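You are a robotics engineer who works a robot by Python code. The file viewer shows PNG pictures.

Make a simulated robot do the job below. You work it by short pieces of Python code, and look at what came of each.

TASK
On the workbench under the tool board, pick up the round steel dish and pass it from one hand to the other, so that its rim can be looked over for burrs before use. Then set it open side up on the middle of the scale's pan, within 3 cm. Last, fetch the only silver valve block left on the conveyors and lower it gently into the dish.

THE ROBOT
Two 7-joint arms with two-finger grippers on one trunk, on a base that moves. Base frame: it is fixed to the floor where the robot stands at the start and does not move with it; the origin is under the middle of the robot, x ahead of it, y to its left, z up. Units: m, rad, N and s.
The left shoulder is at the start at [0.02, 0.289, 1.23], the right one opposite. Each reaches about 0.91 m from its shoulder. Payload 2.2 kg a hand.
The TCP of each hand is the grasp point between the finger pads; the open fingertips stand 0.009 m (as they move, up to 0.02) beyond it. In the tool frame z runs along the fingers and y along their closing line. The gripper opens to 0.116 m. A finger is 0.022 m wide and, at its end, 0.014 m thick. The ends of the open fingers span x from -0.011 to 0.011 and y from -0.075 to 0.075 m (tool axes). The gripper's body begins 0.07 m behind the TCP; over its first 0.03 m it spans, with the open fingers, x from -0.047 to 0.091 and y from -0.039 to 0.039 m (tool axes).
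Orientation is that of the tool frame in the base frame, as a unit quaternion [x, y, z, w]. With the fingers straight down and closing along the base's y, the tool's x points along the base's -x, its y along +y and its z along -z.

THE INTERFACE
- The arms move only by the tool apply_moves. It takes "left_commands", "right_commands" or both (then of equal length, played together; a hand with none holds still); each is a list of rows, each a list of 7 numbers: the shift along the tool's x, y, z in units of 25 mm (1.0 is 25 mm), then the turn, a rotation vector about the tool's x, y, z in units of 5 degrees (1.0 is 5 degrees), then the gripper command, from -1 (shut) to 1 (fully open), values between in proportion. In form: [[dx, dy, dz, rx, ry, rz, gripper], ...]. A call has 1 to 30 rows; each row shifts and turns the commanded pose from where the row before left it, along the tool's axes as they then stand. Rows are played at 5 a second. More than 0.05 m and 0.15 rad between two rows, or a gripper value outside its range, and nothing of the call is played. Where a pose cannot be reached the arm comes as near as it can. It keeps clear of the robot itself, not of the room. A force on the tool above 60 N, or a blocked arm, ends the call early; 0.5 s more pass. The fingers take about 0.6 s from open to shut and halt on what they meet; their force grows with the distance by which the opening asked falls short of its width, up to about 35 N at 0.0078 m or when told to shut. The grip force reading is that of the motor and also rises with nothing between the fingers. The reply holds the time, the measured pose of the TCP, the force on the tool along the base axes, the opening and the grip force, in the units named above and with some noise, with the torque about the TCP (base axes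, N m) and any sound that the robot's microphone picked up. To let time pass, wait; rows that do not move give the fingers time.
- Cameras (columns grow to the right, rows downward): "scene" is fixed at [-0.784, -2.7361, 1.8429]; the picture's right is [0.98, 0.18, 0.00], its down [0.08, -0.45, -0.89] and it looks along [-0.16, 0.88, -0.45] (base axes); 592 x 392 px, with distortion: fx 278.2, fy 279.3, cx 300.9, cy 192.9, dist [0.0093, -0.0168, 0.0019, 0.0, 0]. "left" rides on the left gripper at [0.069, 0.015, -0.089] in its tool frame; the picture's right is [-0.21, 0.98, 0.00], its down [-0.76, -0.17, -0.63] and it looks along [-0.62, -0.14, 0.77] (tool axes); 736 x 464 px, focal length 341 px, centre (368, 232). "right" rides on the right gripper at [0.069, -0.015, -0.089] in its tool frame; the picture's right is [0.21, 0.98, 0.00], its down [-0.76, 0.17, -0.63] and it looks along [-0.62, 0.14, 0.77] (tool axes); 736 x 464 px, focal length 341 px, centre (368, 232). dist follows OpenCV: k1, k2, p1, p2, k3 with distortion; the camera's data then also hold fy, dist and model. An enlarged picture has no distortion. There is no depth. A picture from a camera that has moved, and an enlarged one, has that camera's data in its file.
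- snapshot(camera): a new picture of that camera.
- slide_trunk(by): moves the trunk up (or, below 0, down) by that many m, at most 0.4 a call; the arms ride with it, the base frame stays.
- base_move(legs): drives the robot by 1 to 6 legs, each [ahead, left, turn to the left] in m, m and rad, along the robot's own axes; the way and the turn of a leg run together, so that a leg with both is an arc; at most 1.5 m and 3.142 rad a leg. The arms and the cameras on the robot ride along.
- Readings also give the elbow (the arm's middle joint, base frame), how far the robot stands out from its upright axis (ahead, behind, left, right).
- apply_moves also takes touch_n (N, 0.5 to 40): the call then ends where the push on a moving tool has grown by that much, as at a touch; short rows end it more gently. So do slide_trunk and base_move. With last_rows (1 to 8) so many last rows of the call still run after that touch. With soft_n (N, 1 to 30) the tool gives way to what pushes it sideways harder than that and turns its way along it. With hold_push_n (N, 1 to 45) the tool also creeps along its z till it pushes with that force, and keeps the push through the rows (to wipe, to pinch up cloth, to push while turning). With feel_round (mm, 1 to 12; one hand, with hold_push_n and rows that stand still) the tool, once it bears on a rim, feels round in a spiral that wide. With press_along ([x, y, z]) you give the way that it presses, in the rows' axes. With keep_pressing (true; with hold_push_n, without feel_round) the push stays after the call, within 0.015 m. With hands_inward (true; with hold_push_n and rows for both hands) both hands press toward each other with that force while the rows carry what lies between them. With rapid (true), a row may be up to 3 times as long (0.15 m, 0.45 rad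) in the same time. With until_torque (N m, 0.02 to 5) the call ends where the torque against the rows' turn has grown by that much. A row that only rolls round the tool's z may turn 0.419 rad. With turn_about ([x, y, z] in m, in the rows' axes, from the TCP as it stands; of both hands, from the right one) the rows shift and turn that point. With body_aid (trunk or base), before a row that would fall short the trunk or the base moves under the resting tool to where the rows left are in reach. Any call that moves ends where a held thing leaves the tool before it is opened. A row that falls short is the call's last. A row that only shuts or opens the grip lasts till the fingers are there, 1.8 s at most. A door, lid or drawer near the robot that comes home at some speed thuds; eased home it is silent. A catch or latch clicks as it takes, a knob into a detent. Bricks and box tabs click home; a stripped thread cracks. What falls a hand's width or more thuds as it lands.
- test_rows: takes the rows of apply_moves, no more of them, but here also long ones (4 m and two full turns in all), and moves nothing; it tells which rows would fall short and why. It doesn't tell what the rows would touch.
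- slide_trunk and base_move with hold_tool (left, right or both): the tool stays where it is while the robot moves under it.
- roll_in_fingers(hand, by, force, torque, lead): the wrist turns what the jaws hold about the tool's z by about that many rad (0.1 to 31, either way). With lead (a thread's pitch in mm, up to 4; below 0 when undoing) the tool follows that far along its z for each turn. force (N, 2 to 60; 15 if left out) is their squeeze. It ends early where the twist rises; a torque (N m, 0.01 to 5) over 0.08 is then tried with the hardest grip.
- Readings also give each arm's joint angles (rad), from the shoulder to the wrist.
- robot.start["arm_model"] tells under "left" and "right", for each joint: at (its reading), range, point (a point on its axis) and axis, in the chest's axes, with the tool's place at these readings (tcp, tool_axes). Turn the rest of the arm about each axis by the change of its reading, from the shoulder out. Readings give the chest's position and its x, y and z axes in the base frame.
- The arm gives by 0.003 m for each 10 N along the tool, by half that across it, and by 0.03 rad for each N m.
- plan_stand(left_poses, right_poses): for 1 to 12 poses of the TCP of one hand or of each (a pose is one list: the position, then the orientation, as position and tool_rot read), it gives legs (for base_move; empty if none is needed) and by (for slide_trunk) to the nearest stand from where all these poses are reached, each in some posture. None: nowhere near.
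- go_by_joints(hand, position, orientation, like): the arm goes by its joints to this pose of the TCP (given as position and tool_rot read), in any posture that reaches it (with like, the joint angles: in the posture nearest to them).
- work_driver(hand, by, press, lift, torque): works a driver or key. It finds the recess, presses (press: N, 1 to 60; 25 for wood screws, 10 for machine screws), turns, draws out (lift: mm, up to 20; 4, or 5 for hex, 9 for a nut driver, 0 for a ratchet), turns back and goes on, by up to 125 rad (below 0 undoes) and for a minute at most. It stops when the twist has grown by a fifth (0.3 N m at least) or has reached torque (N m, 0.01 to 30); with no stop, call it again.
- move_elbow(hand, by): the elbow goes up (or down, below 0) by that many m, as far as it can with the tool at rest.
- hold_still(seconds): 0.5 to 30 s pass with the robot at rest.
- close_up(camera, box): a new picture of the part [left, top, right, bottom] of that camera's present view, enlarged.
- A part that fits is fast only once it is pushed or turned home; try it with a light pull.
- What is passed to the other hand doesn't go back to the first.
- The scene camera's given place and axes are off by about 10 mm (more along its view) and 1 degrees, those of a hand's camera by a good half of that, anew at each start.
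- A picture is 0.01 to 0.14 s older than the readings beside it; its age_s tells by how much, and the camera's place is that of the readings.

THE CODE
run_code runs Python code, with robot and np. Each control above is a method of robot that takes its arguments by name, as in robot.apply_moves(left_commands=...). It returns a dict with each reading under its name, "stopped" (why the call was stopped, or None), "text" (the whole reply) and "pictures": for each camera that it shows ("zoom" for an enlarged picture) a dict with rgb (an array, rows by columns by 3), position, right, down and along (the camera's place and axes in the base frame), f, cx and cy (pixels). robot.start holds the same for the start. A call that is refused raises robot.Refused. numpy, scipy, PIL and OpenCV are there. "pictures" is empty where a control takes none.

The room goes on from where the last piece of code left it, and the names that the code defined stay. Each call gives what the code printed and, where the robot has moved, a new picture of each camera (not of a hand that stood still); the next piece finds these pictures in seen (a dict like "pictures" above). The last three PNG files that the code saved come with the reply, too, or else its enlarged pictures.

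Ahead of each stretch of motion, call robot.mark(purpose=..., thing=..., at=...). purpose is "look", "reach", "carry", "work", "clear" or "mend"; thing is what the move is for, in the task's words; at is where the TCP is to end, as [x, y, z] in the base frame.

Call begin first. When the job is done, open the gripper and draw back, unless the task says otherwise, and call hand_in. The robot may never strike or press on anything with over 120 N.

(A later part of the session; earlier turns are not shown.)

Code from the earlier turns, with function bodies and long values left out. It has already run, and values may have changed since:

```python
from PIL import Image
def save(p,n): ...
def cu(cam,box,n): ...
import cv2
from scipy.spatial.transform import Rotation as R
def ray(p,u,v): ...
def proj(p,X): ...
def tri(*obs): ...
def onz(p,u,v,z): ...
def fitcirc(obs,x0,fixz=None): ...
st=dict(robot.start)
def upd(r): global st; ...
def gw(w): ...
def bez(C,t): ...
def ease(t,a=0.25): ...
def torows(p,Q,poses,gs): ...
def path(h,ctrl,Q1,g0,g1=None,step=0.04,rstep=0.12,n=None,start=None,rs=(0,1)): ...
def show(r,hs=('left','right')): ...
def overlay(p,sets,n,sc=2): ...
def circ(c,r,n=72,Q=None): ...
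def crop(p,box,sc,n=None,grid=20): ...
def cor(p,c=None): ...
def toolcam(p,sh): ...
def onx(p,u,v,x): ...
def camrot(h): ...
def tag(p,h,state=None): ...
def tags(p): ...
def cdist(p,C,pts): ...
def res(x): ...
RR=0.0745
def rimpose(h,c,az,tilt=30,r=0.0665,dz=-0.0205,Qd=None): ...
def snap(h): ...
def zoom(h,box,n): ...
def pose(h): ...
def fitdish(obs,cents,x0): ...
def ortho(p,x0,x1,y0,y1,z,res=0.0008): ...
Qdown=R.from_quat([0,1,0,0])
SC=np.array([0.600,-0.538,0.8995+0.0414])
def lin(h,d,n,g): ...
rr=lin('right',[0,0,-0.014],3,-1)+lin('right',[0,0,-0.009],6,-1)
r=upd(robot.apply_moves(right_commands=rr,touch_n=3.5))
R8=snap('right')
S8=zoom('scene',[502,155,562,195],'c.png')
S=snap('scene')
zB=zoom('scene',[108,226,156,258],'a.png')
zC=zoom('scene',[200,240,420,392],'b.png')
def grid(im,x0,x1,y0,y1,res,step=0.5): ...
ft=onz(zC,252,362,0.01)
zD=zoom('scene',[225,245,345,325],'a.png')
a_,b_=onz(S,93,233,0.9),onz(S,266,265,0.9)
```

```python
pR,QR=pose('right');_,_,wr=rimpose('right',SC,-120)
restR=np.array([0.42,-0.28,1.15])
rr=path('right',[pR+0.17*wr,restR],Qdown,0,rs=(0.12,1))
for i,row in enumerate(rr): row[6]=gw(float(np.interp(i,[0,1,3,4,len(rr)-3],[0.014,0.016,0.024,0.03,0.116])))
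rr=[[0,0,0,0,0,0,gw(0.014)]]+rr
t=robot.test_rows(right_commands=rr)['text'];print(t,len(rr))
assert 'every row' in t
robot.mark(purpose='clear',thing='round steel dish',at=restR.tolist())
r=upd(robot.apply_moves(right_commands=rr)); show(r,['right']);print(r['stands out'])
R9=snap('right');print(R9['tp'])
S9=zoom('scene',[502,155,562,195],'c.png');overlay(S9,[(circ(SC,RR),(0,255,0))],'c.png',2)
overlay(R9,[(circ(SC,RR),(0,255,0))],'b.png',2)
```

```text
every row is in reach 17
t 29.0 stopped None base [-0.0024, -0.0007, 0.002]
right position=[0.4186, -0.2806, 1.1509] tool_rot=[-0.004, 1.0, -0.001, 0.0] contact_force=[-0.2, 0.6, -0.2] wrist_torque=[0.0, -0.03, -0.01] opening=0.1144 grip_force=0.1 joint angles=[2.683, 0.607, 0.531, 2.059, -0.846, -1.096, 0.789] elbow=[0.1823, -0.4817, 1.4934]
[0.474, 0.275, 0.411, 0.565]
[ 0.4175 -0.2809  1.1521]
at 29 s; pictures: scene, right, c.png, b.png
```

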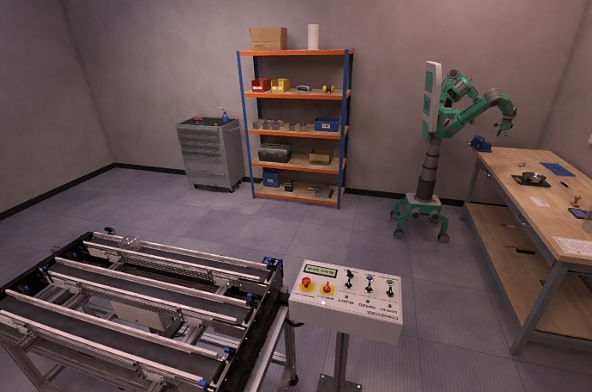

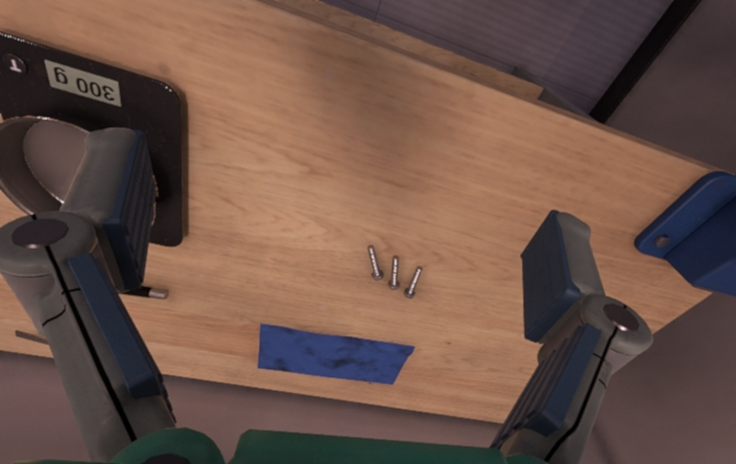

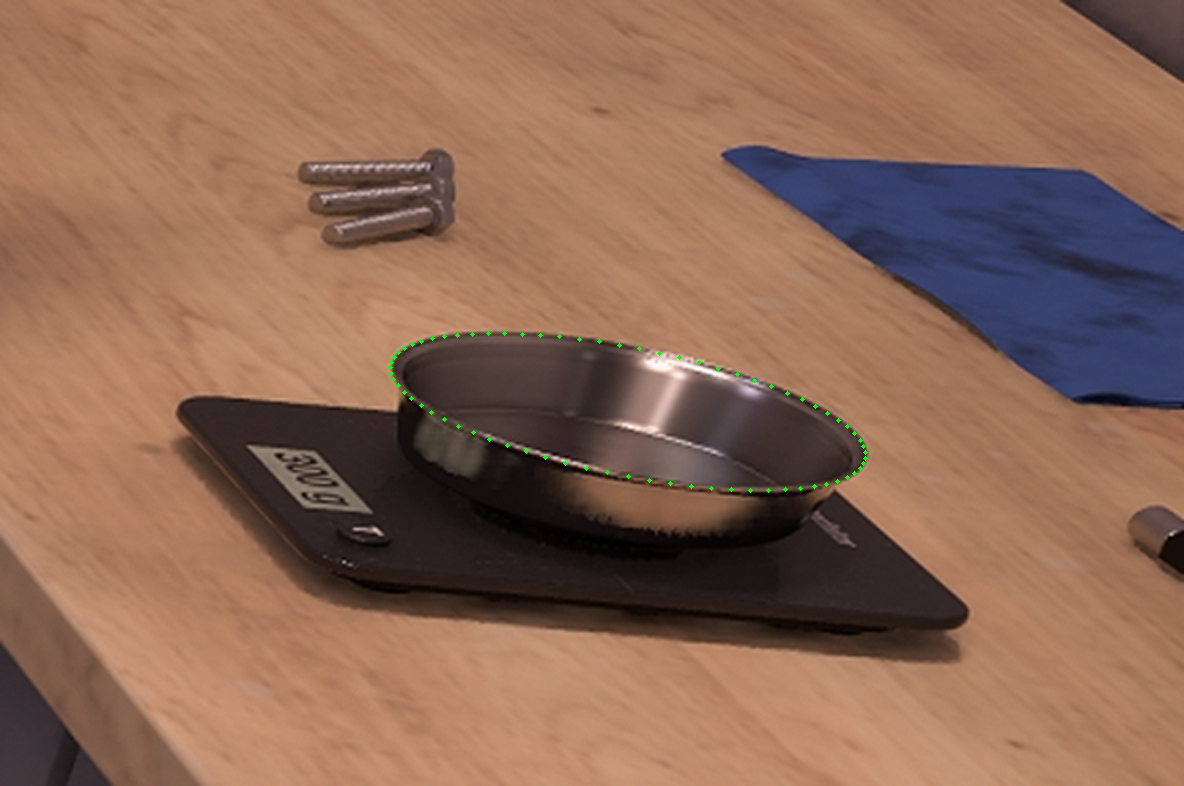

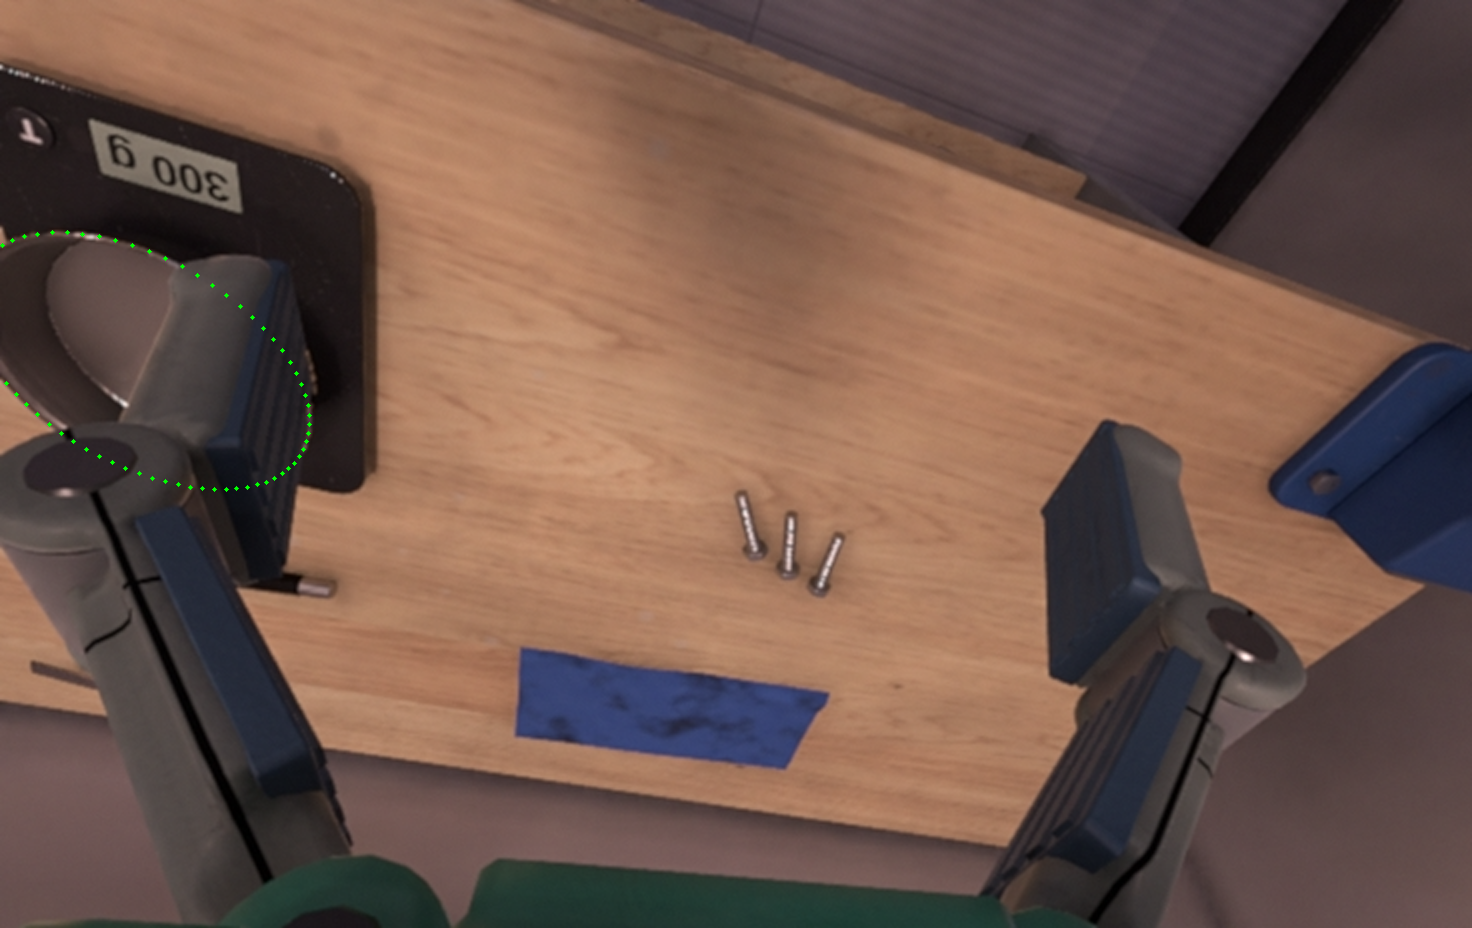

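```python
def rot2(a): return np.array([[np.cos(a),-np.sin(a)],[np.sin(a),np.cos(a)]])
def leg(a,b,arc=True):
    th=b[2]-a[2];d=rot2(-a[2])@(np.array(b[:2])-a[:2])
    if arc: d=rot2(-th/2)@d/np.sinc(th/2/np.pi)
    return [float(d[0]),float(d[1]),float(th)]
B='robot x, y, heading'
l1=leg(np.array(st[B]),[-0.90,-0.55,-1.05]);print(l1)
robot.mark(purpose='reach',thing='silver valve block',at=[-1.88,-1.75,0.95])
r=upd(robot.base_move(legs=[l1])); show(r)
R10=snap('right');L10=snap('left')
```

```text
[-0.5262570389062782, -0.9687679102427736, -1.052]
t 35.3 stopped None base [-0.8896, -0.575, -1.016]
left position=[-0.5123, -0.7637, 1.1512] tool_rot=[0.482, 0.876, -0.002, 0.001] contact_force=[-0.5, -0.5, 1.0] wrist_torque=[0.0, 0.01, 0.04] opening=0.0372 grip_force=0.1 joint angles=[2.923, 0.187, 0.326, 2.229, -0.347, -0.784, 0.539] elbow=[-0.5288, -0.5001, 1.5738]
right position=[-0.9074, -1.0795, 1.15] tool_rot=[0.482, 0.876, 0.001, 0.0] contact_force=[-0.9, 0.3, 0.9] wrist_torque=[-0.02, -0.03, 0.01] opening=0.1144 grip_force=0.1 joint angles=[2.683, 0.609, 0.529, 2.059, -0.848, -1.098, 0.787] elbow=[-1.2048, -0.9862, 1.494]
at 35 s; pictures: scene, right, left
```

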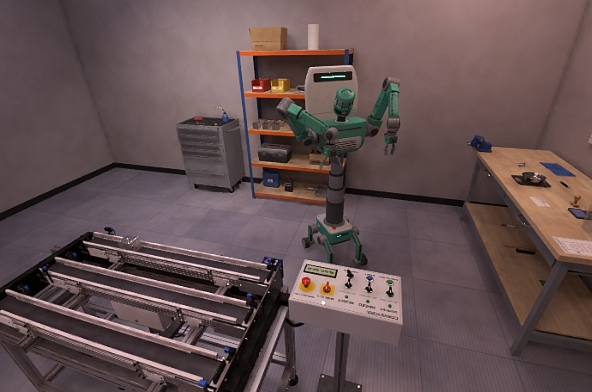

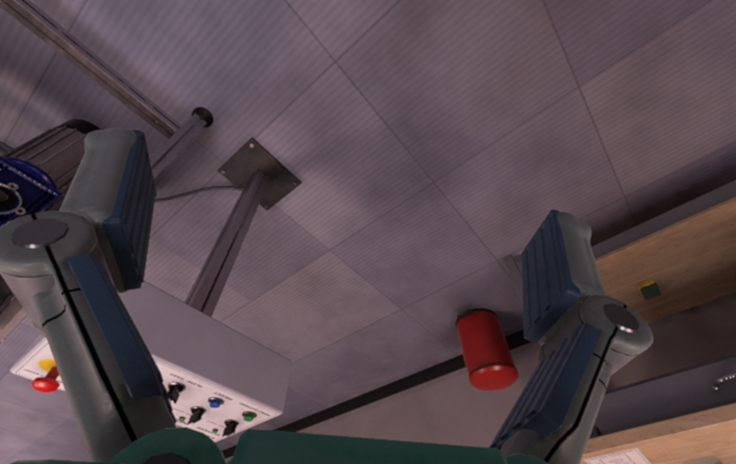

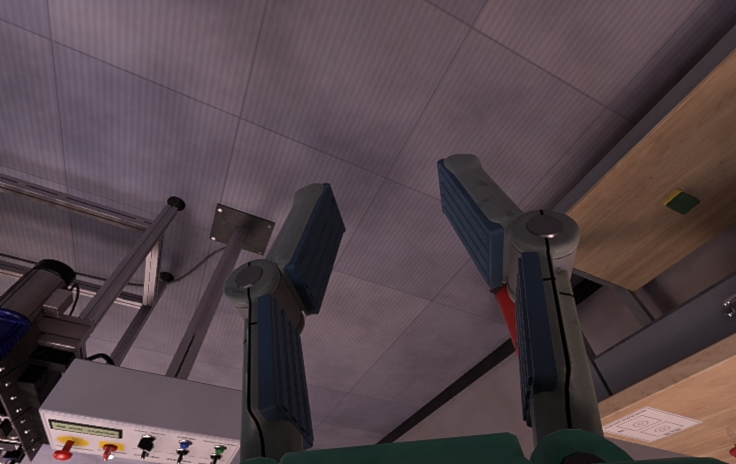

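```python
print('estop',tri((R10,45,386),(L10,64,457),(zC,286,106)))
print('reset',tri((R10,215,404),(L10,184,446),(zC,450,98)))
print('foot',tri((R10,203,117),(L10,176,203),(zC,252,362)))
print('plate',tri((R10,251,146),(L10,220,210),(zC,329,352)))
print('gearbox',tri((R10,8,197),(zD,205,80)))
print('motor end',tri((R10,80,130),(L10,55,270)))
```

```text
estop (array([-0.9307, -1.8577,  0.9391]), [0.002877361665849765, 0.0029973246218552236, 0.003088479205277624])
reset (array([-0.659 , -1.77  ,  0.9136]), [0.0025450571258964425, 0.004114626360286749, 0.003956441374584998])
foot (array([-1.0416, -1.7762,  0.0113]), [0.0020851746114427952, 0.007374769818712344, 0.009066495341065583])
plate (array([-0.8577, -1.7363,  0.0322]), [0.0018239094770457784, 0.0029980878614450346, 0.00464318832205947])
gearbox (array([-1.159 , -1.6289,  0.8018]), [0.026773096320726327, 0.026773096320726483])
motor end (array([-1.1689, -1.6726,  0.5387]), [0.008007309459035354, 0.008007309459035591])
at 35 s; pictures: none, as the robot has not moved
```

```python
zl=zoom('left',[0,290,150,464],'a.png');crop(zl,[0,0,zl['rgb'].shape[1],zl['rgb'].shape[0]],1,'a.png',grid=100)
zr=zoom('right',[0,110,130,240],'b.png');crop(zr,[0,0,zr['rgb'].shape[1],zr['rgb'].shape[0]],1,'b.png',grid=100)
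zs=zoom('scene',[240,248,312,296],'c.png');crop(zs,[0,0,592,393],2,'c.png',grid=50)
```

```text
at 35 s; pictures: a.png, b.png, c.png
```

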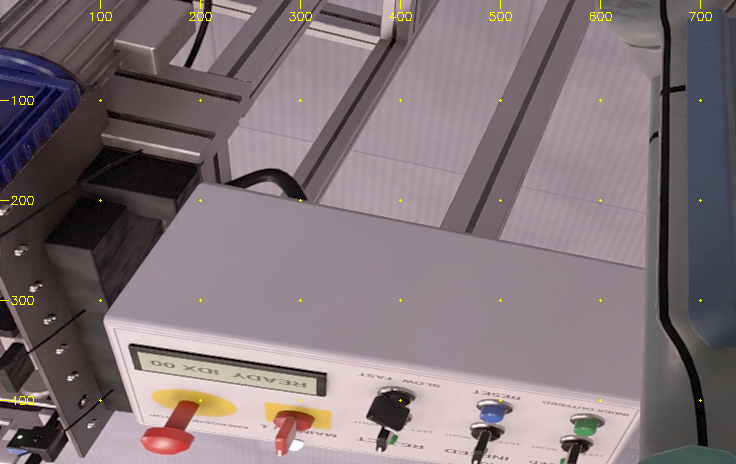

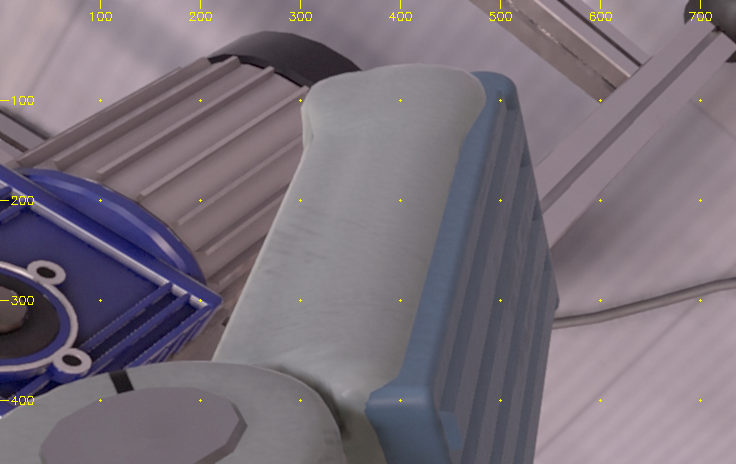

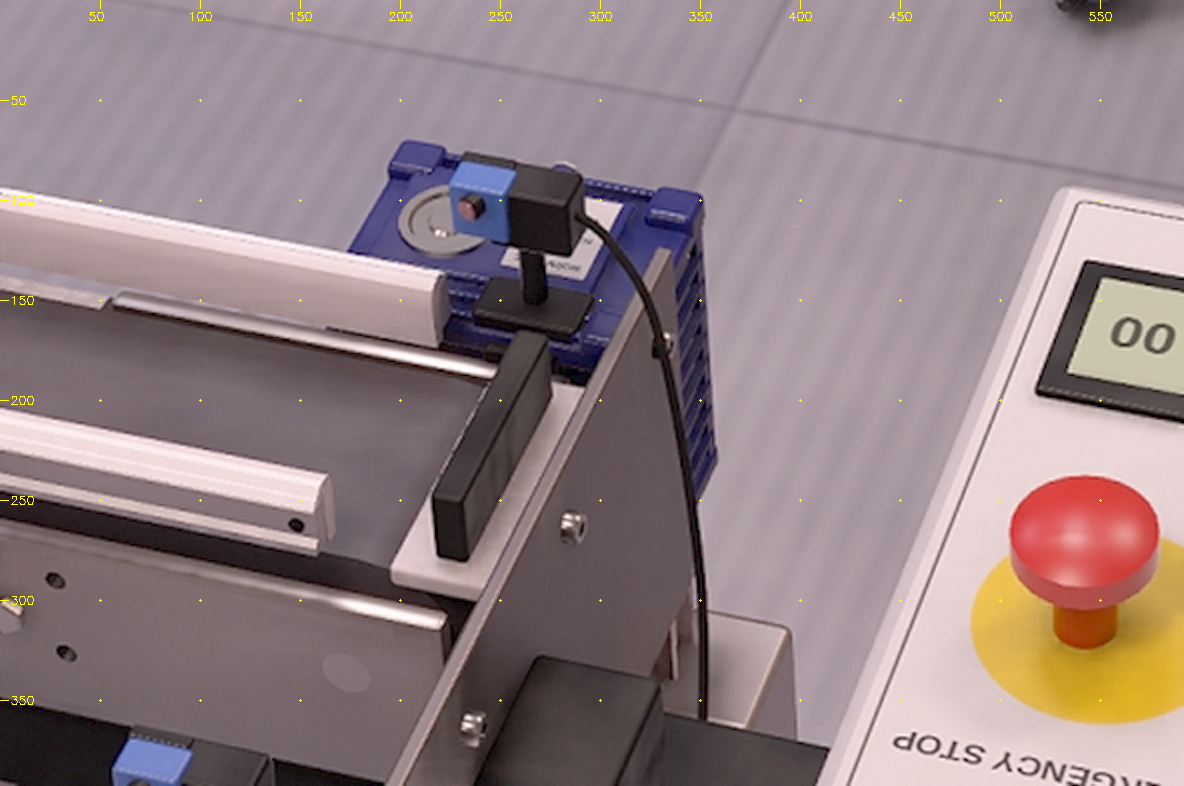

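```python
for a in [(2,212),(22,250),(37,287),(50,319)]:
    for b in [(333,172),(286,263),(237,363)]:
        X,e=tri((zl,*a),(zs,*b));print(a,b,X,round(e[0],4))
print('frame corner',tri((zl,238,137),(zs,394,314)),'gearbox corner',tri((zr,220,300),(zl,78,90)),tri((zr,220,300),(zs,358,230)))
```

```text
(2, 212) (333, 172) [-1.0936 -1.6881  0.8286] 0.0041
(2, 212) (286, 263) [-1.1167 -1.7399  0.8049] 0.0104
(2, 212) (237, 363) [-1.1398 -1.7938  0.78  ] 0.0176
(22, 250) (333, 172) [-1.0802 -1.715   0.8494] 0.003
(22, 250) (286, 263) [-1.102  -1.7669  0.8272] 0.0028
(22, 250) (237, 363) [-1.1239 -1.8207  0.804 ] 0.0094
(37, 287) (333, 172) [-1.0681 -1.7407  0.8701] 0.0086
(37, 287) (286, 263) [-1.0888 -1.7925  0.8495] 0.0033
(37, 287) (237, 363) [-1.1095 -1.8461  0.8279] 0.0029
(50, 319) (333, 172) [-1.0575 -1.7631  0.8884] 0.0136
(50, 319) (286, 263) [-1.0772 -1.8149  0.869 ] 0.0086
(50, 319) (237, 363) [-1.097  -1.8683  0.8488] 0.0028
frame corner (array([-1.0183, -1.7207,  0.7236]), [0.03441628712764951, 0.034416287127649596]) gearbox corner (array([-1.0931, -1.6377,  0.7343]), [0.0028675505012327076, 0.002867550501232801]) (array([-1.0931, -1.6389,  0.7296]), [0.0022263812719805053, 0.002226381271980476])
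at 35 s; pictures: none, as the robot has not moved
```

```python
l2=leg(np.array(st[B]),[-1.645,-1.19,-1.667]);print(l2)
robot.mark(purpose='reach',thing='silver valve block',at=[-1.96,-1.68,0.89])
r=upd(robot.base_move(legs=[l2])); show(r)
R11=snap('right');L11=snap('left')
u,v=proj(R11,[-1.96,-1.68,0.89])[0];print(u,v)
zr=zoom('right',[int(u-110),int(v-70),int(u+110),int(v+70)],'b.png')
zB=zoom('scene',[108,226,156,258],'a.png')
```

```text
[0.4348447995442844, -0.8910649892024192, -0.651]
t 41.0 stopped None base [-1.6414, -1.1913, -1.682]
left position=[-1.4627, -1.571, 1.1508] tool_rot=[0.744, 0.668, -0.002, 0.0] contact_force=[-0.7, -0.1, 0.2] wrist_torque=[0.0, -0.01, 0.02] opening=0.0372 grip_force=0.1 joint angles=[2.922, 0.187, 0.326, 2.229, -0.346, -0.784, 0.539] elbow=[-1.3158, -1.3531, 1.5765]
right position=[-1.9706, -1.5735, 1.15] tool_rot=[0.742, 0.67, 0.0, 0.001] contact_force=[-0.3, -0.1, -1.3] wrist_torque=[-0.01, 0.01, 0.01] opening=0.1144 grip_force=0.0 joint angles=[2.683, 0.609, 0.529, 2.059, -0.848, -1.098, 0.787] elbow=[-2.1436, -1.3131, 1.4943]
361.2288941073567 152.19145157490257
at 41 s; pictures: scene, right, left, b.png, a.png
```

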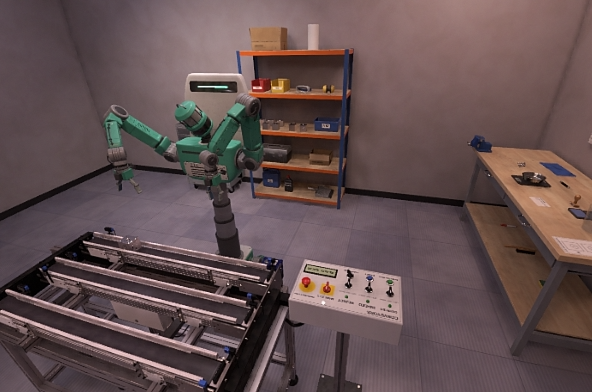

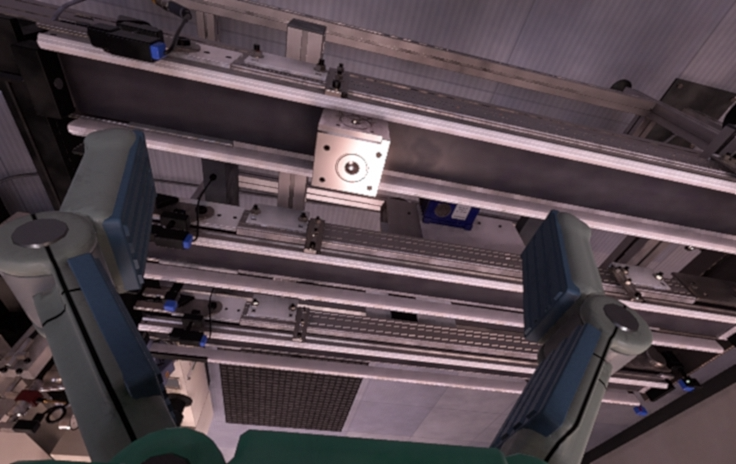

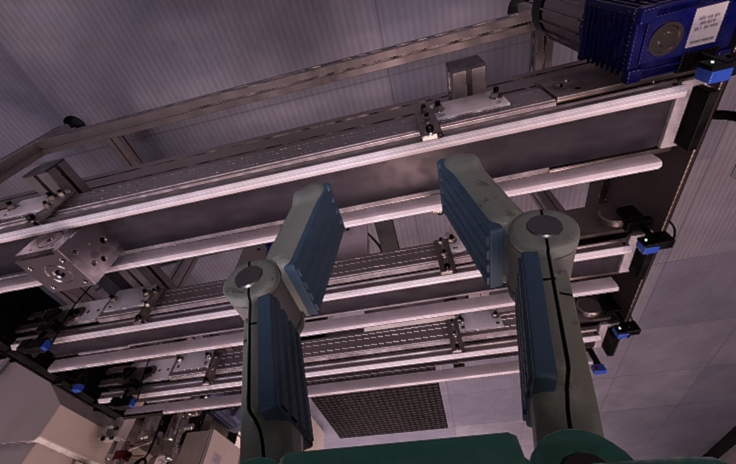

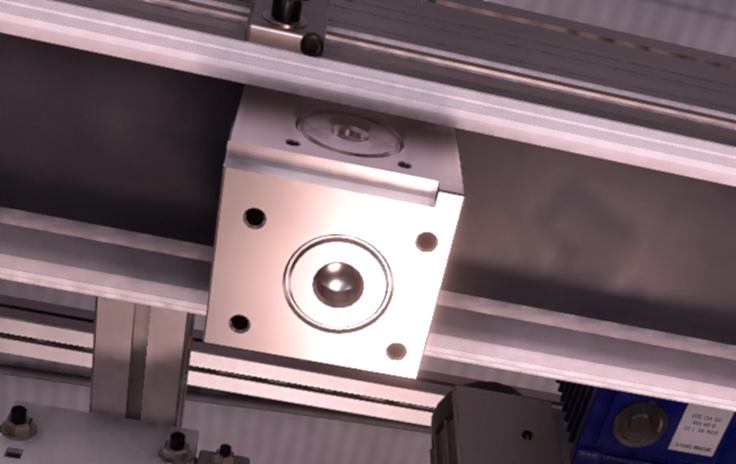

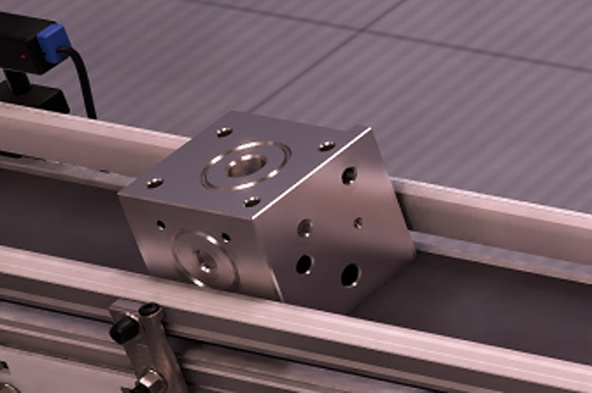

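```python
zl=zoom('left',[0,215,140,303],'a.png')
for a,b in [((255,217),(224,132)),((427,241),(327,146)),((239,323),(155,183)),((396,351),(252,202)),((338,283),(246,165)),((205,343),(118,192)),((417,379),(252,219)),((463,195),(372,127)),((224,166),(235,110))]:
    X,e=tri((zr,*a),(zB,*b));print(X,round(e[0],4),proj(zl,X))
```

```text
[-1.9919 -1.6646  0.91  ] 0.006 [[145.2688 276.5607]]
[-1.9374 -1.6669  0.9092] 0.0063 [[315.0426 230.5427]]
[-1.9956 -1.7029  0.91  ] 0.0061 [[265.4843 373.8726]]
[-1.9425 -1.7083  0.9092] 0.0063 [[435.2486 340.5582]]
[-1.9643 -1.6848  0.9094] 0.0061 [[295.9901 302.1323]]
[-2.0067 -1.7116  0.9106] 0.006 [[261.7249 404.2914]]
[-1.934  -1.7188  0.9089] 0.0062 [[492.6043 358.0671]]
[-1.928  -1.6504  0.9083] 0.0068 [[288.3449 173.4924]]
[-2.0009 -1.6486  0.9096] 0.0071 [[ 61.3959 241.5   ]]
at 41 s; pictures: a.png
```

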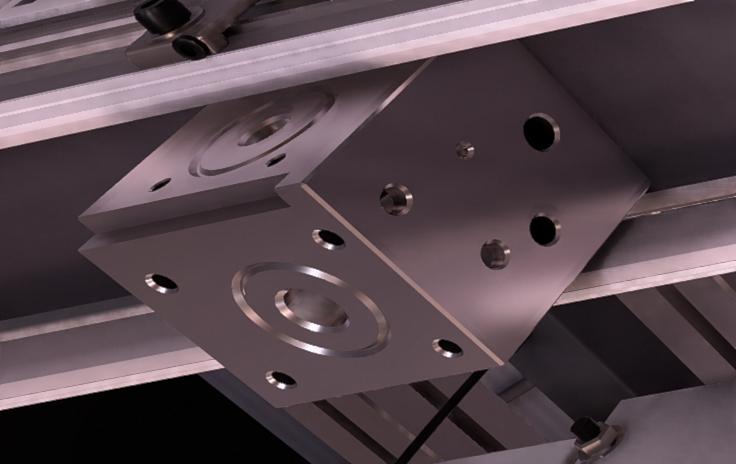

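```python
T=[]
for a,b in [((255,217),(161,283)),((427,241),(328,239)),((239,323),(281,380)),((396,351),(447,347)),((338,283),(311,309)),((205,343),(278,408)),((417,379),(505,365)),((463,195),(303,182)),((224,166),(79,248))]:
    X,e=tri((zr,*a),(zl,*b));print(X,round(e[0],4));T.append(X)
T=np.array(T)
print('w',np.linalg.norm(T[5]-T[6]),'d',np.linalg.norm(T[6]-T[7]),'yaw',[np.degrees(np.arctan2(*(T[j]-T[i])[1::-1])) for i,j in((5,6),(6,7),(5,8))])
o,d=ray(zl,650,187);k=((T[6,:2]-o[:2])@d[:2])/(d[:2]@d[:2]);print('foot',o+k*d)
bc=(T[5]+T[7])/2;bc[2]=T[:,2].mean();print(bc)
print('bracket bolt',tri((zr,312,44),(zl,188,48)))
```

```text
[-1.9968 -1.6702  0.9063] 0.0005
[-1.9418 -1.6724  0.9062] 0.0005
[-2.0007 -1.7091  0.9063] 0.0006
[-1.9469 -1.7141  0.9061] 0.0007
[-1.9688 -1.6907  0.9059] 0.0005
[-2.0119 -1.7179  0.9063] 0.0008
[-1.9382 -1.7249  0.9059] 0.0006
[-1.9326 -1.6561  0.9048] 0.0007
[-2.007  -1.6546  0.9052] 0.0008
w 0.07406560021064468 d 0.06907472212706854 yaw [np.float64(-5.406921624981269), np.float64(85.32637512216614), np.float64(85.51834138935143)]
foot [-1.9384 -1.7245  0.8334]
[-1.9722 -1.687   0.9059]
bracket bolt (array([-1.9839, -1.6298,  0.8605]), [0.0004875645162546311, 0.00048756451625441813])
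at 41 s; pictures: none, as the robot has not moved
```

```python
Qb=R.from_euler('z',-95.0,degrees=True)*Qdown
pb=bc+[0,0,-0.025]
rr=path('right',[pb+[0,0,0.20],pb+[0,0,0.14],pb],Qb,1,step=0.032)
t=robot.test_rows(right_commands=rr)['text'];print(t,len(rr))
assert 'every row' in t
robot.mark(purpose='reach',thing='silver valve block',at=pb.tolist())
r=upd(robot.apply_moves(right_commands=rr)); show(r,['right'])
R12=snap('right');print(R12['tp'],pb)
overlay(R12,[(T,(0,255,0))],'b.png',2)
z=zoom('scene',[96,205,171,255],'a.png')
```

```text
every row is in reach 14
t 44.2 stopped None base [-1.6412, -1.1913, -1.682]
right position=[-1.9723, -1.6866, 0.8773] tool_rot=[0.737, 0.676, 0.002, 0.0] contact_force=[0.2, -0.5, 0.7] wrist_torque=[0.04, -0.01, 0.01] opening=0.1144 grip_force=0.0 joint angles=[1.97, 0.377, 0.469, 1.625, -1.037, -0.682, 0.744] elbow=[-2.0915, -1.4898, 1.3386]
[-1.972  -1.6867  0.8788] [-1.9722 -1.687   0.8809]
at 44 s; pictures: scene, right, b.png, a.png
```

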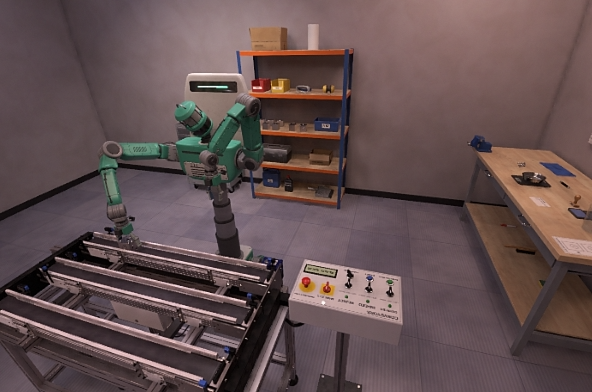

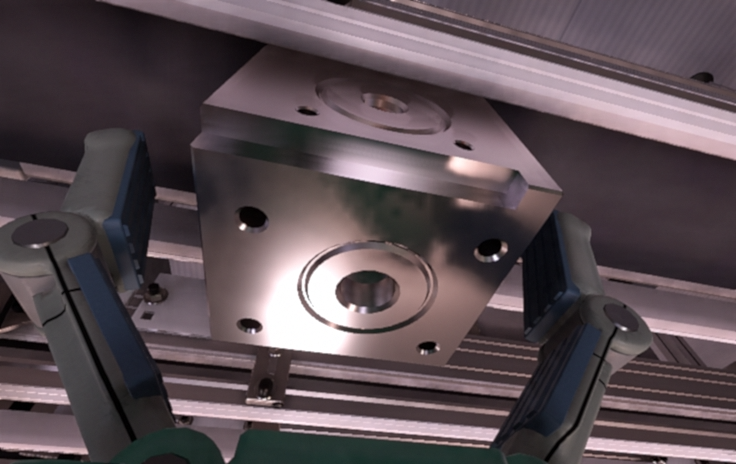

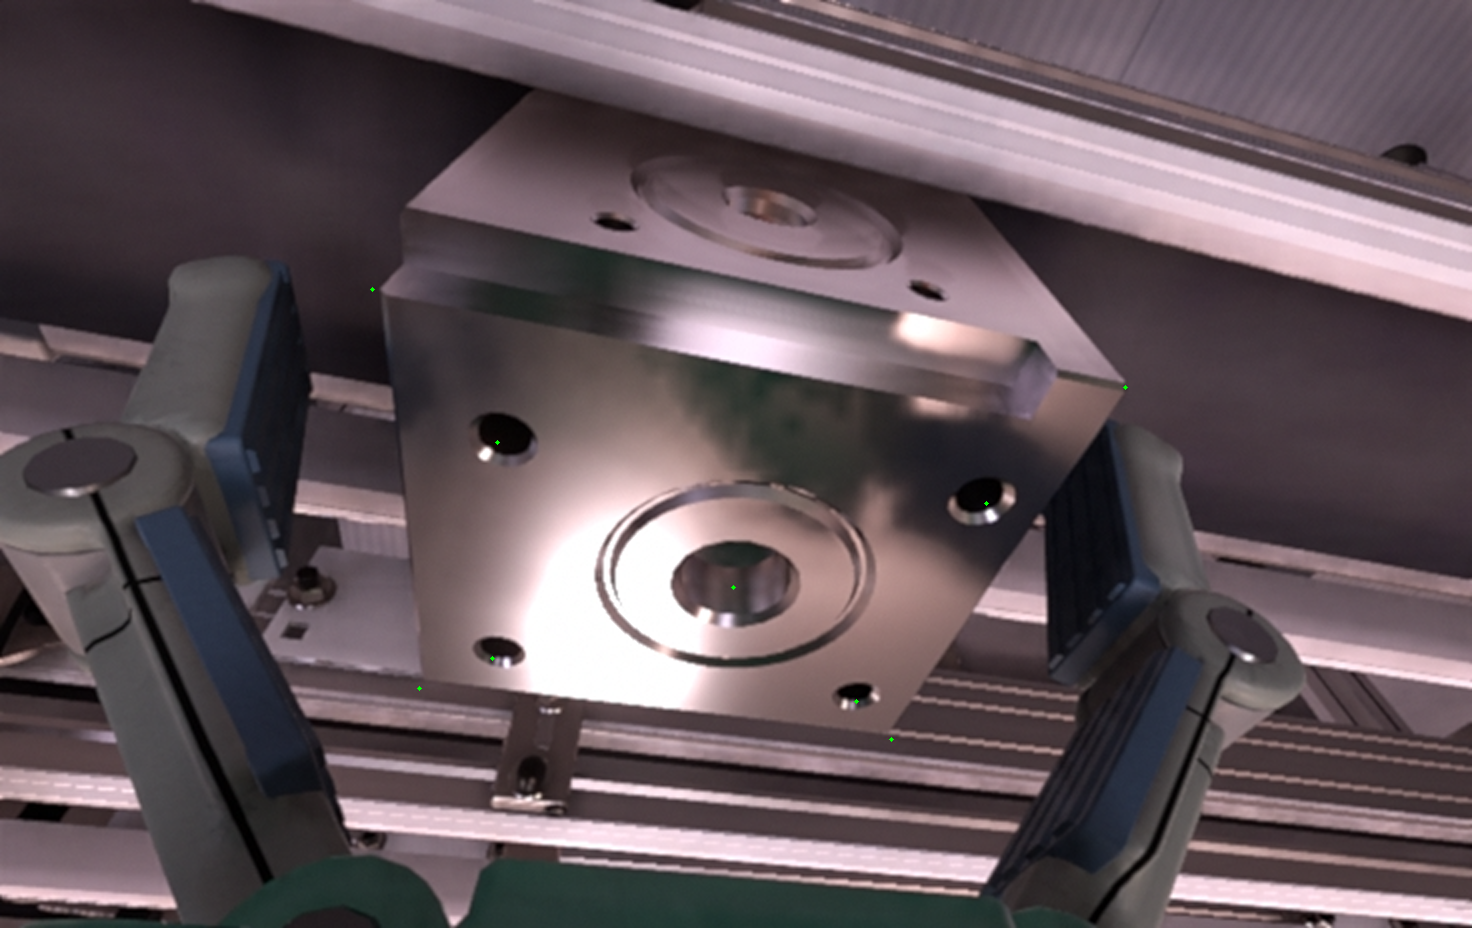

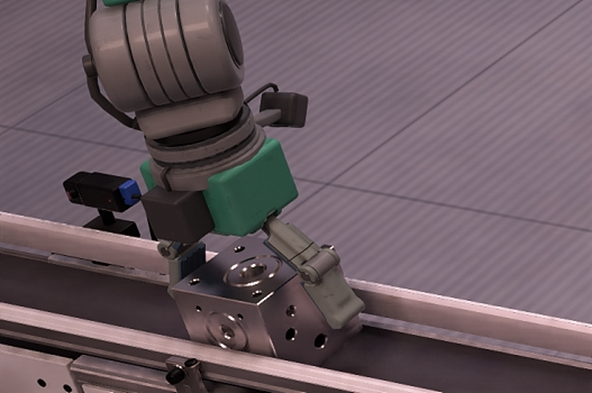

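```python
r=upd(robot.apply_moves(right_commands=[[0,0,0,0,0,0,-1]]*2)); show(r,['right'])
R13=snap('right');print(R13['tp'])
overlay(R13,[(T,(0,255,0))],'b.png',1)
```

```text
t 45.7 stopped None base [-1.6412, -1.1913, -1.682]
right position=[-1.9717, -1.6863, 0.8768] tool_rot=[0.737, 0.676, 0.0, -0.002] contact_force=[-0.4, 0.3, -0.6] wrist_torque=[0.13, -0.21, -0.01] opening=0.0775 grip_force=30.7 joint angles=[1.97, 0.37, 0.466, 1.625, -1.038, -0.681, 0.75] elbow=[-2.0862, -1.4903, 1.3385]
[-1.9729 -1.685   0.8779]
at 46 s; pictures: scene, right, b.png
```

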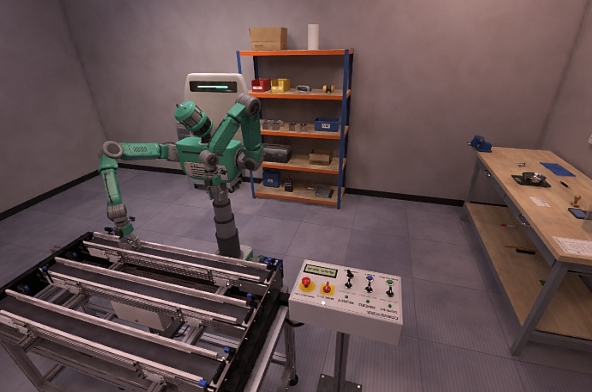

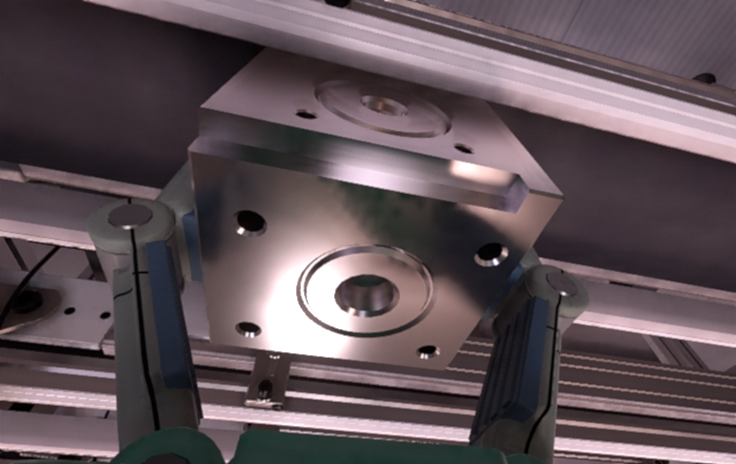

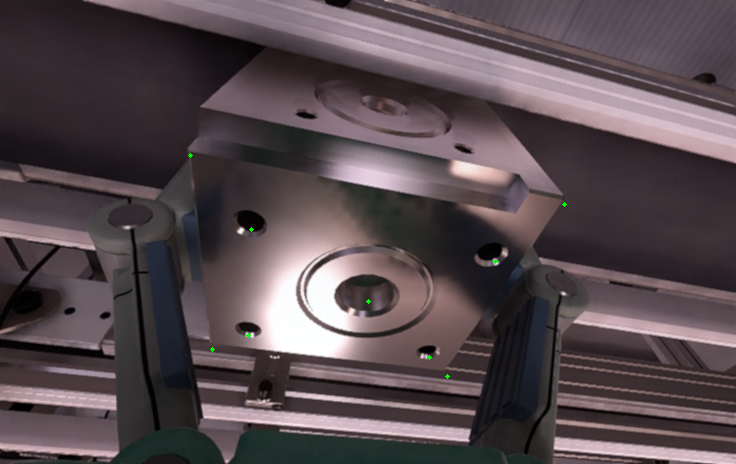

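```python
pR,QR=pose('right');fw=np.array([np.cos(st[B][2]),np.sin(st[B][2]),0])
pc=pR-0.06*fw+[0,0,0.20]
rr=path('right',[pR+[0,0,0.12],pR+[0,0,0.17],pc],None,-1,n=15)
t=robot.test_rows(right_commands=rr)['text'];print(t,len(rr))
assert 'every row' in t
robot.mark(purpose='carry',thing='silver valve block',at=[0.600,-0.538,0.957])
r=upd(robot.apply_moves(right_commands=rr)); show(r,['right']);print(r['stands out'])
R14=snap('right');print(R14['tp'],pc)
z=zoom('scene',[80,170,170,230],'a.png')
```

```text
every row is in reach 15
t 49.6 stopped None base [-1.6412, -1.1913, -1.682]
right position=[-1.9646, -1.6257, 1.0759] tool_rot=[0.737, 0.676, 0.001, 0.0] contact_force=[0.4, 0.1, -9.0] wrist_torque=[0.02, 0.02, -0.01] opening=0.0775 grip_force=30.7 joint angles=[2.457, 0.518, 0.52, 1.936, -0.913, -0.958, 0.764] elbow=[-2.1227, -1.3831, 1.4667]
[0.528, 0.301, 0.411, 0.537]
[-1.964  -1.6259  1.0776] [-1.9662 -1.6253  1.0779]
at 50 s; pictures: scene, right, a.png
```

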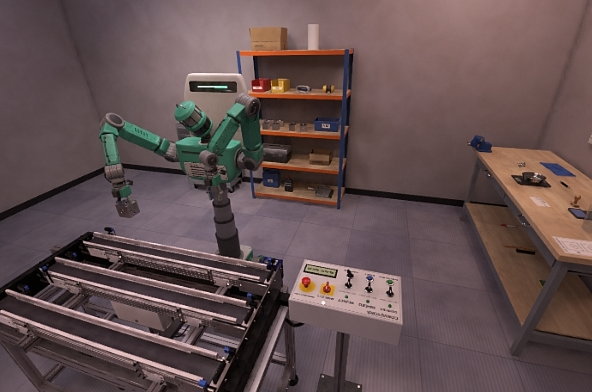

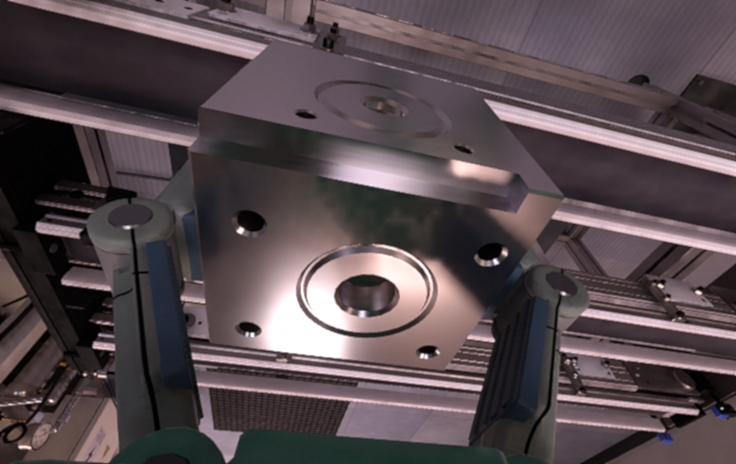

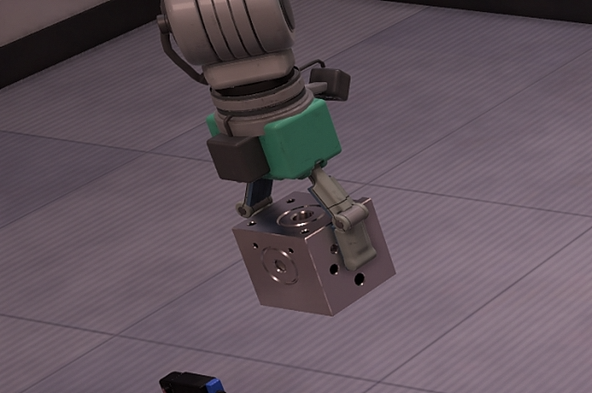

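```python
r=upd(robot.base_move(legs=[leg(np.array(st[B]),[-0.80,-0.63,-0.85])])); show(r,['right'])
assert r['stopped'] is None and abs(r['right_opening']-0.0775)<0.003
r=upd(robot.base_move(legs=[leg(np.array(st[B]),[0.0,-0.23,-0.10])])); show(r)
R15=snap('right');L15=snap('left');print(R15['tp'])
overlay(L15,[(circ(SC,RR),(0,255,0))],'b.png',2)
S15=zoom('scene',[478,130,568,190],'a.png');overlay(S15,[(circ(SC,RR),(0,255,0))],'a.png',2)
```

```text
t 55.2 stopped None base [-0.8019, -0.6316, -0.853]
right position=[-0.7002, -1.1642, 1.0748] tool_rot=[0.403, 0.915, 0.002, -0.001] contact_force=[0.6, -0.4, -9.6] wrist_torque=[-0.04, -0.01, -0.01] opening=0.0775 grip_force=30.2 joint angles=[2.457, 0.518, 0.52, 1.936, -0.913, -0.958, 0.763] elbow=[-0.9842, -1.1154, 1.4653]
t 60.3 stopped None base [0.0144, -0.2282, -0.119]
left position=[0.3958, -0.0537, 1.1499] tool_rot=[0.058, 0.998, -0.001, 0.001] contact_force=[-0.1, 0.1, -0.1] wrist_torque=[0.03, -0.01, 0.02] opening=0.0372 grip_force=0.0 joint angles=[2.925, 0.187, 0.326, 2.232, -0.346, -0.782, 0.541] elbow=[0.1804, 0.0967, 1.5761]
right position=[0.4467, -0.5557, 1.0768] tool_rot=[0.047, 0.999, 0.001, -0.001] contact_force=[-0.9, 0.4, -9.7] wrist_torque=[-0.02, 0.0, -0.02] opening=0.0775 grip_force=30.4 joint angles=[2.459, 0.52, 0.52, 1.936, -0.913, -0.958, 0.764] elbow=[0.1995, -0.7106, 1.4621]
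[ 0.447  -0.5566  1.0792]
at 60 s; pictures: scene, right, left, b.png, a.png
```

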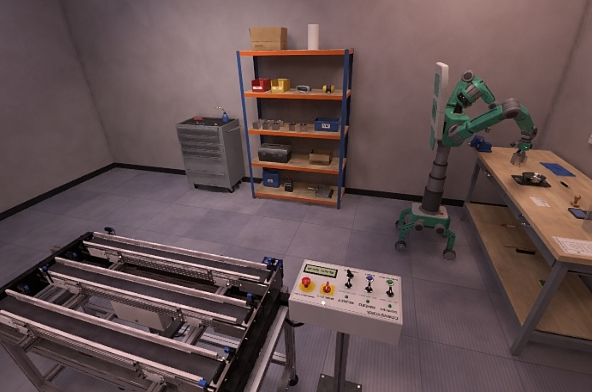

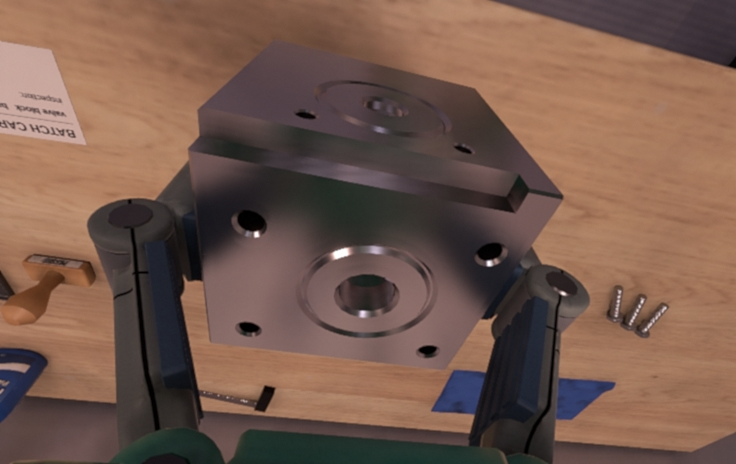

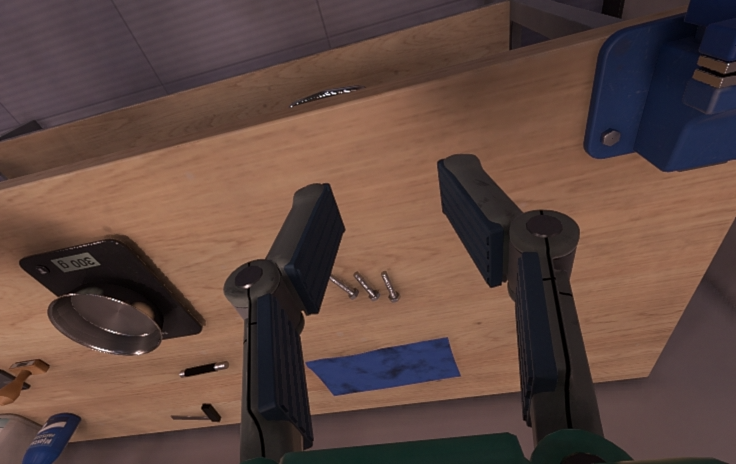

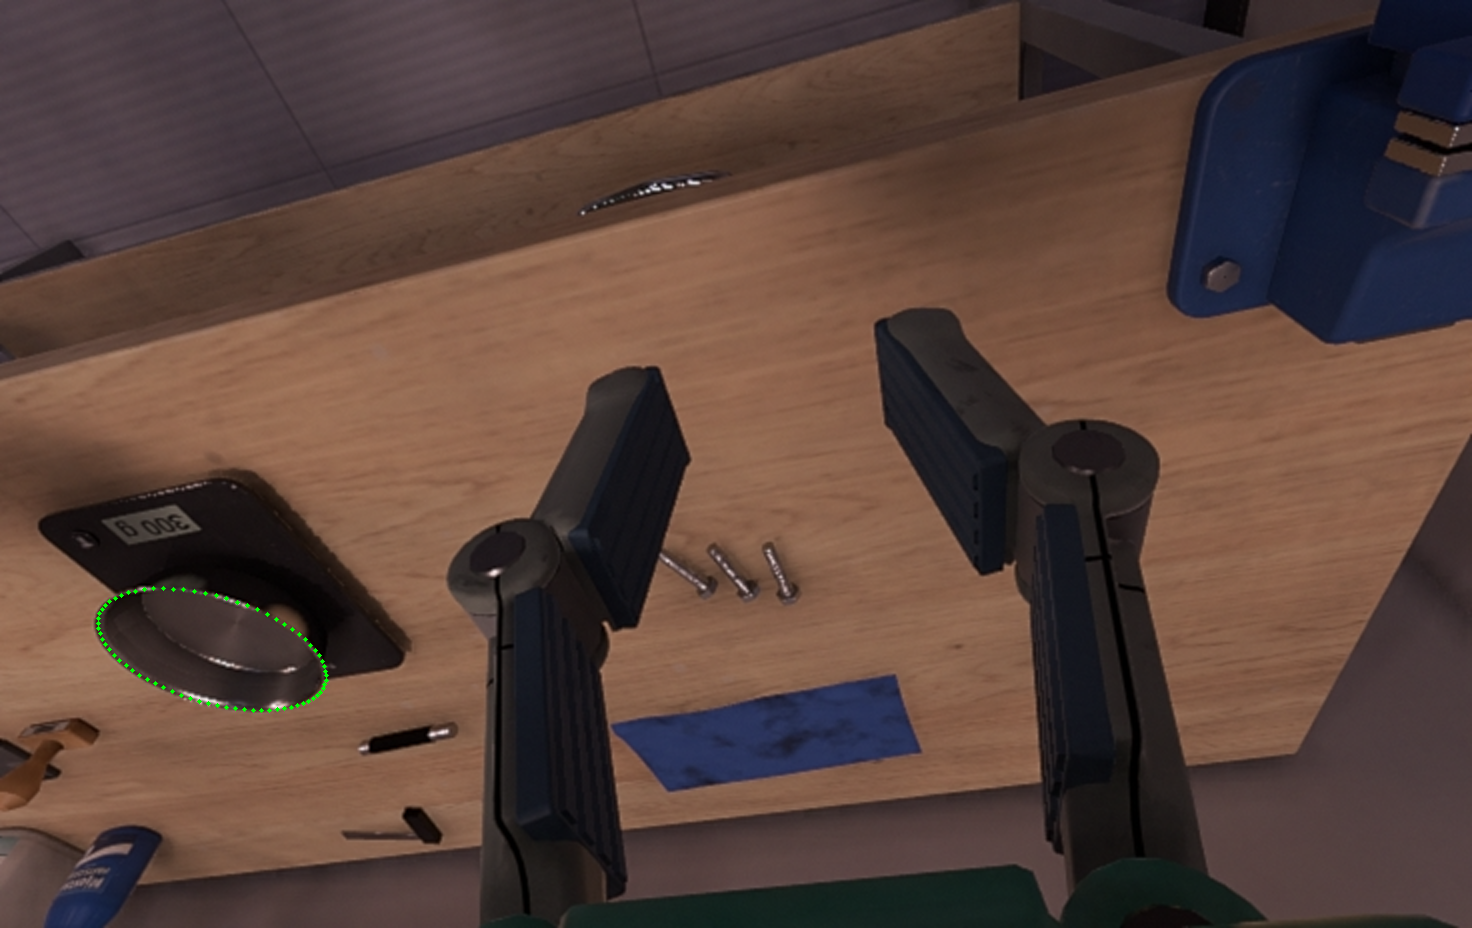

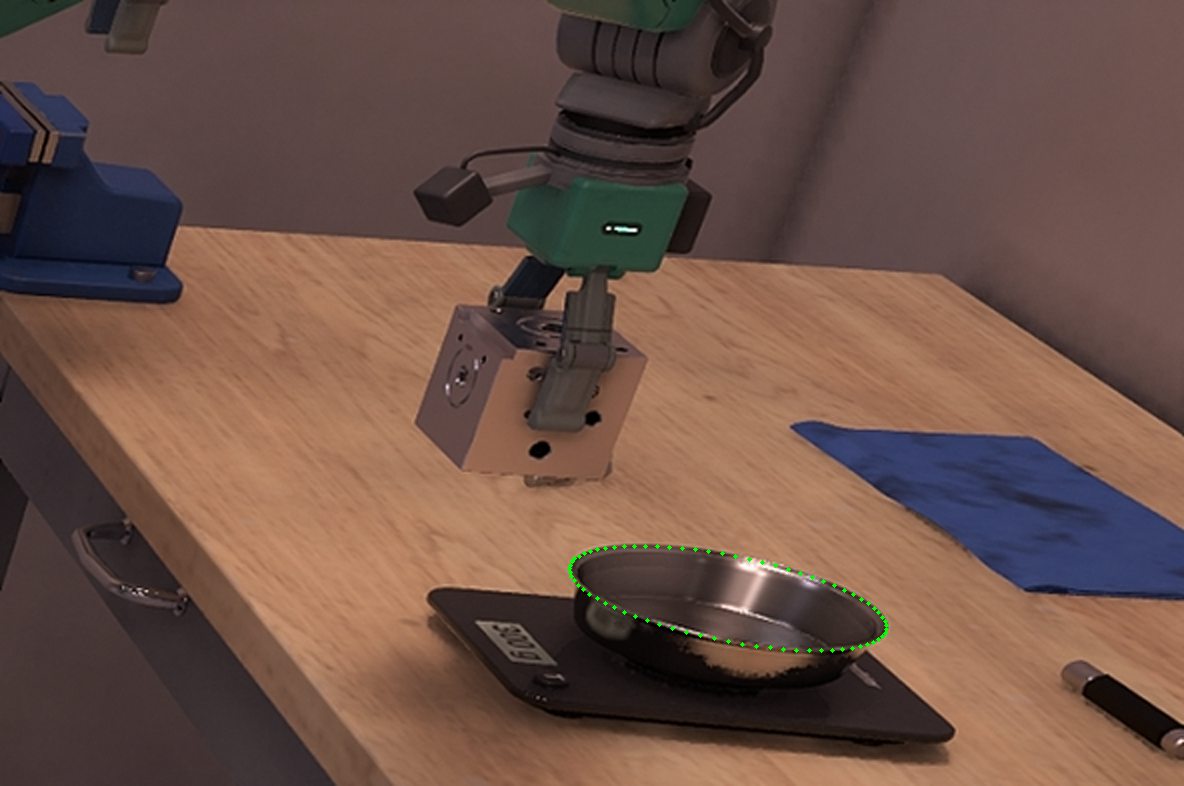

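```python
pR,QR=pose('right');pd=np.array([SC[0],SC[1],0.956])
Qe=R.from_euler('z',-5.5,degrees=True)*Qdown
rr=path('right',[pd+[0,0,0.125],pd+[0,0,0.10],pd+[0,0,0.016]],Qe,-1,n=13)
t=robot.test_rows(right_commands=rr)['text'];print(t,len(rr))
assert 'every row' in t
r=upd(robot.apply_moves(right_commands=rr)); show(r,['right'])
print(pose('right')[0])
z=zoom('scene',[502,152,562,192],'a.png');z=zoom('left',[0,230,240,400],'b.png')
```

```text
every row is in reach 13
t 63.3 stopped None base [0.0144, -0.228, -0.119]
right position=[0.5995, -0.5391, 0.9693] tool_rot=[0.047, 0.999, 0.001, -0.001] contact_force=[-0.2, 0.4, -10.3] wrist_torque=[0.02, 0.01, -0.02] opening=0.0775 grip_force=30.0 joint angles=[1.981, 0.283, 0.611, 1.285, -0.834, -0.984, 0.546] elbow=[0.3215, -0.6412, 1.3475]
[ 0.5996 -0.5378  0.9708]
at 63 s; pictures: scene, right, a.png, b.png
```

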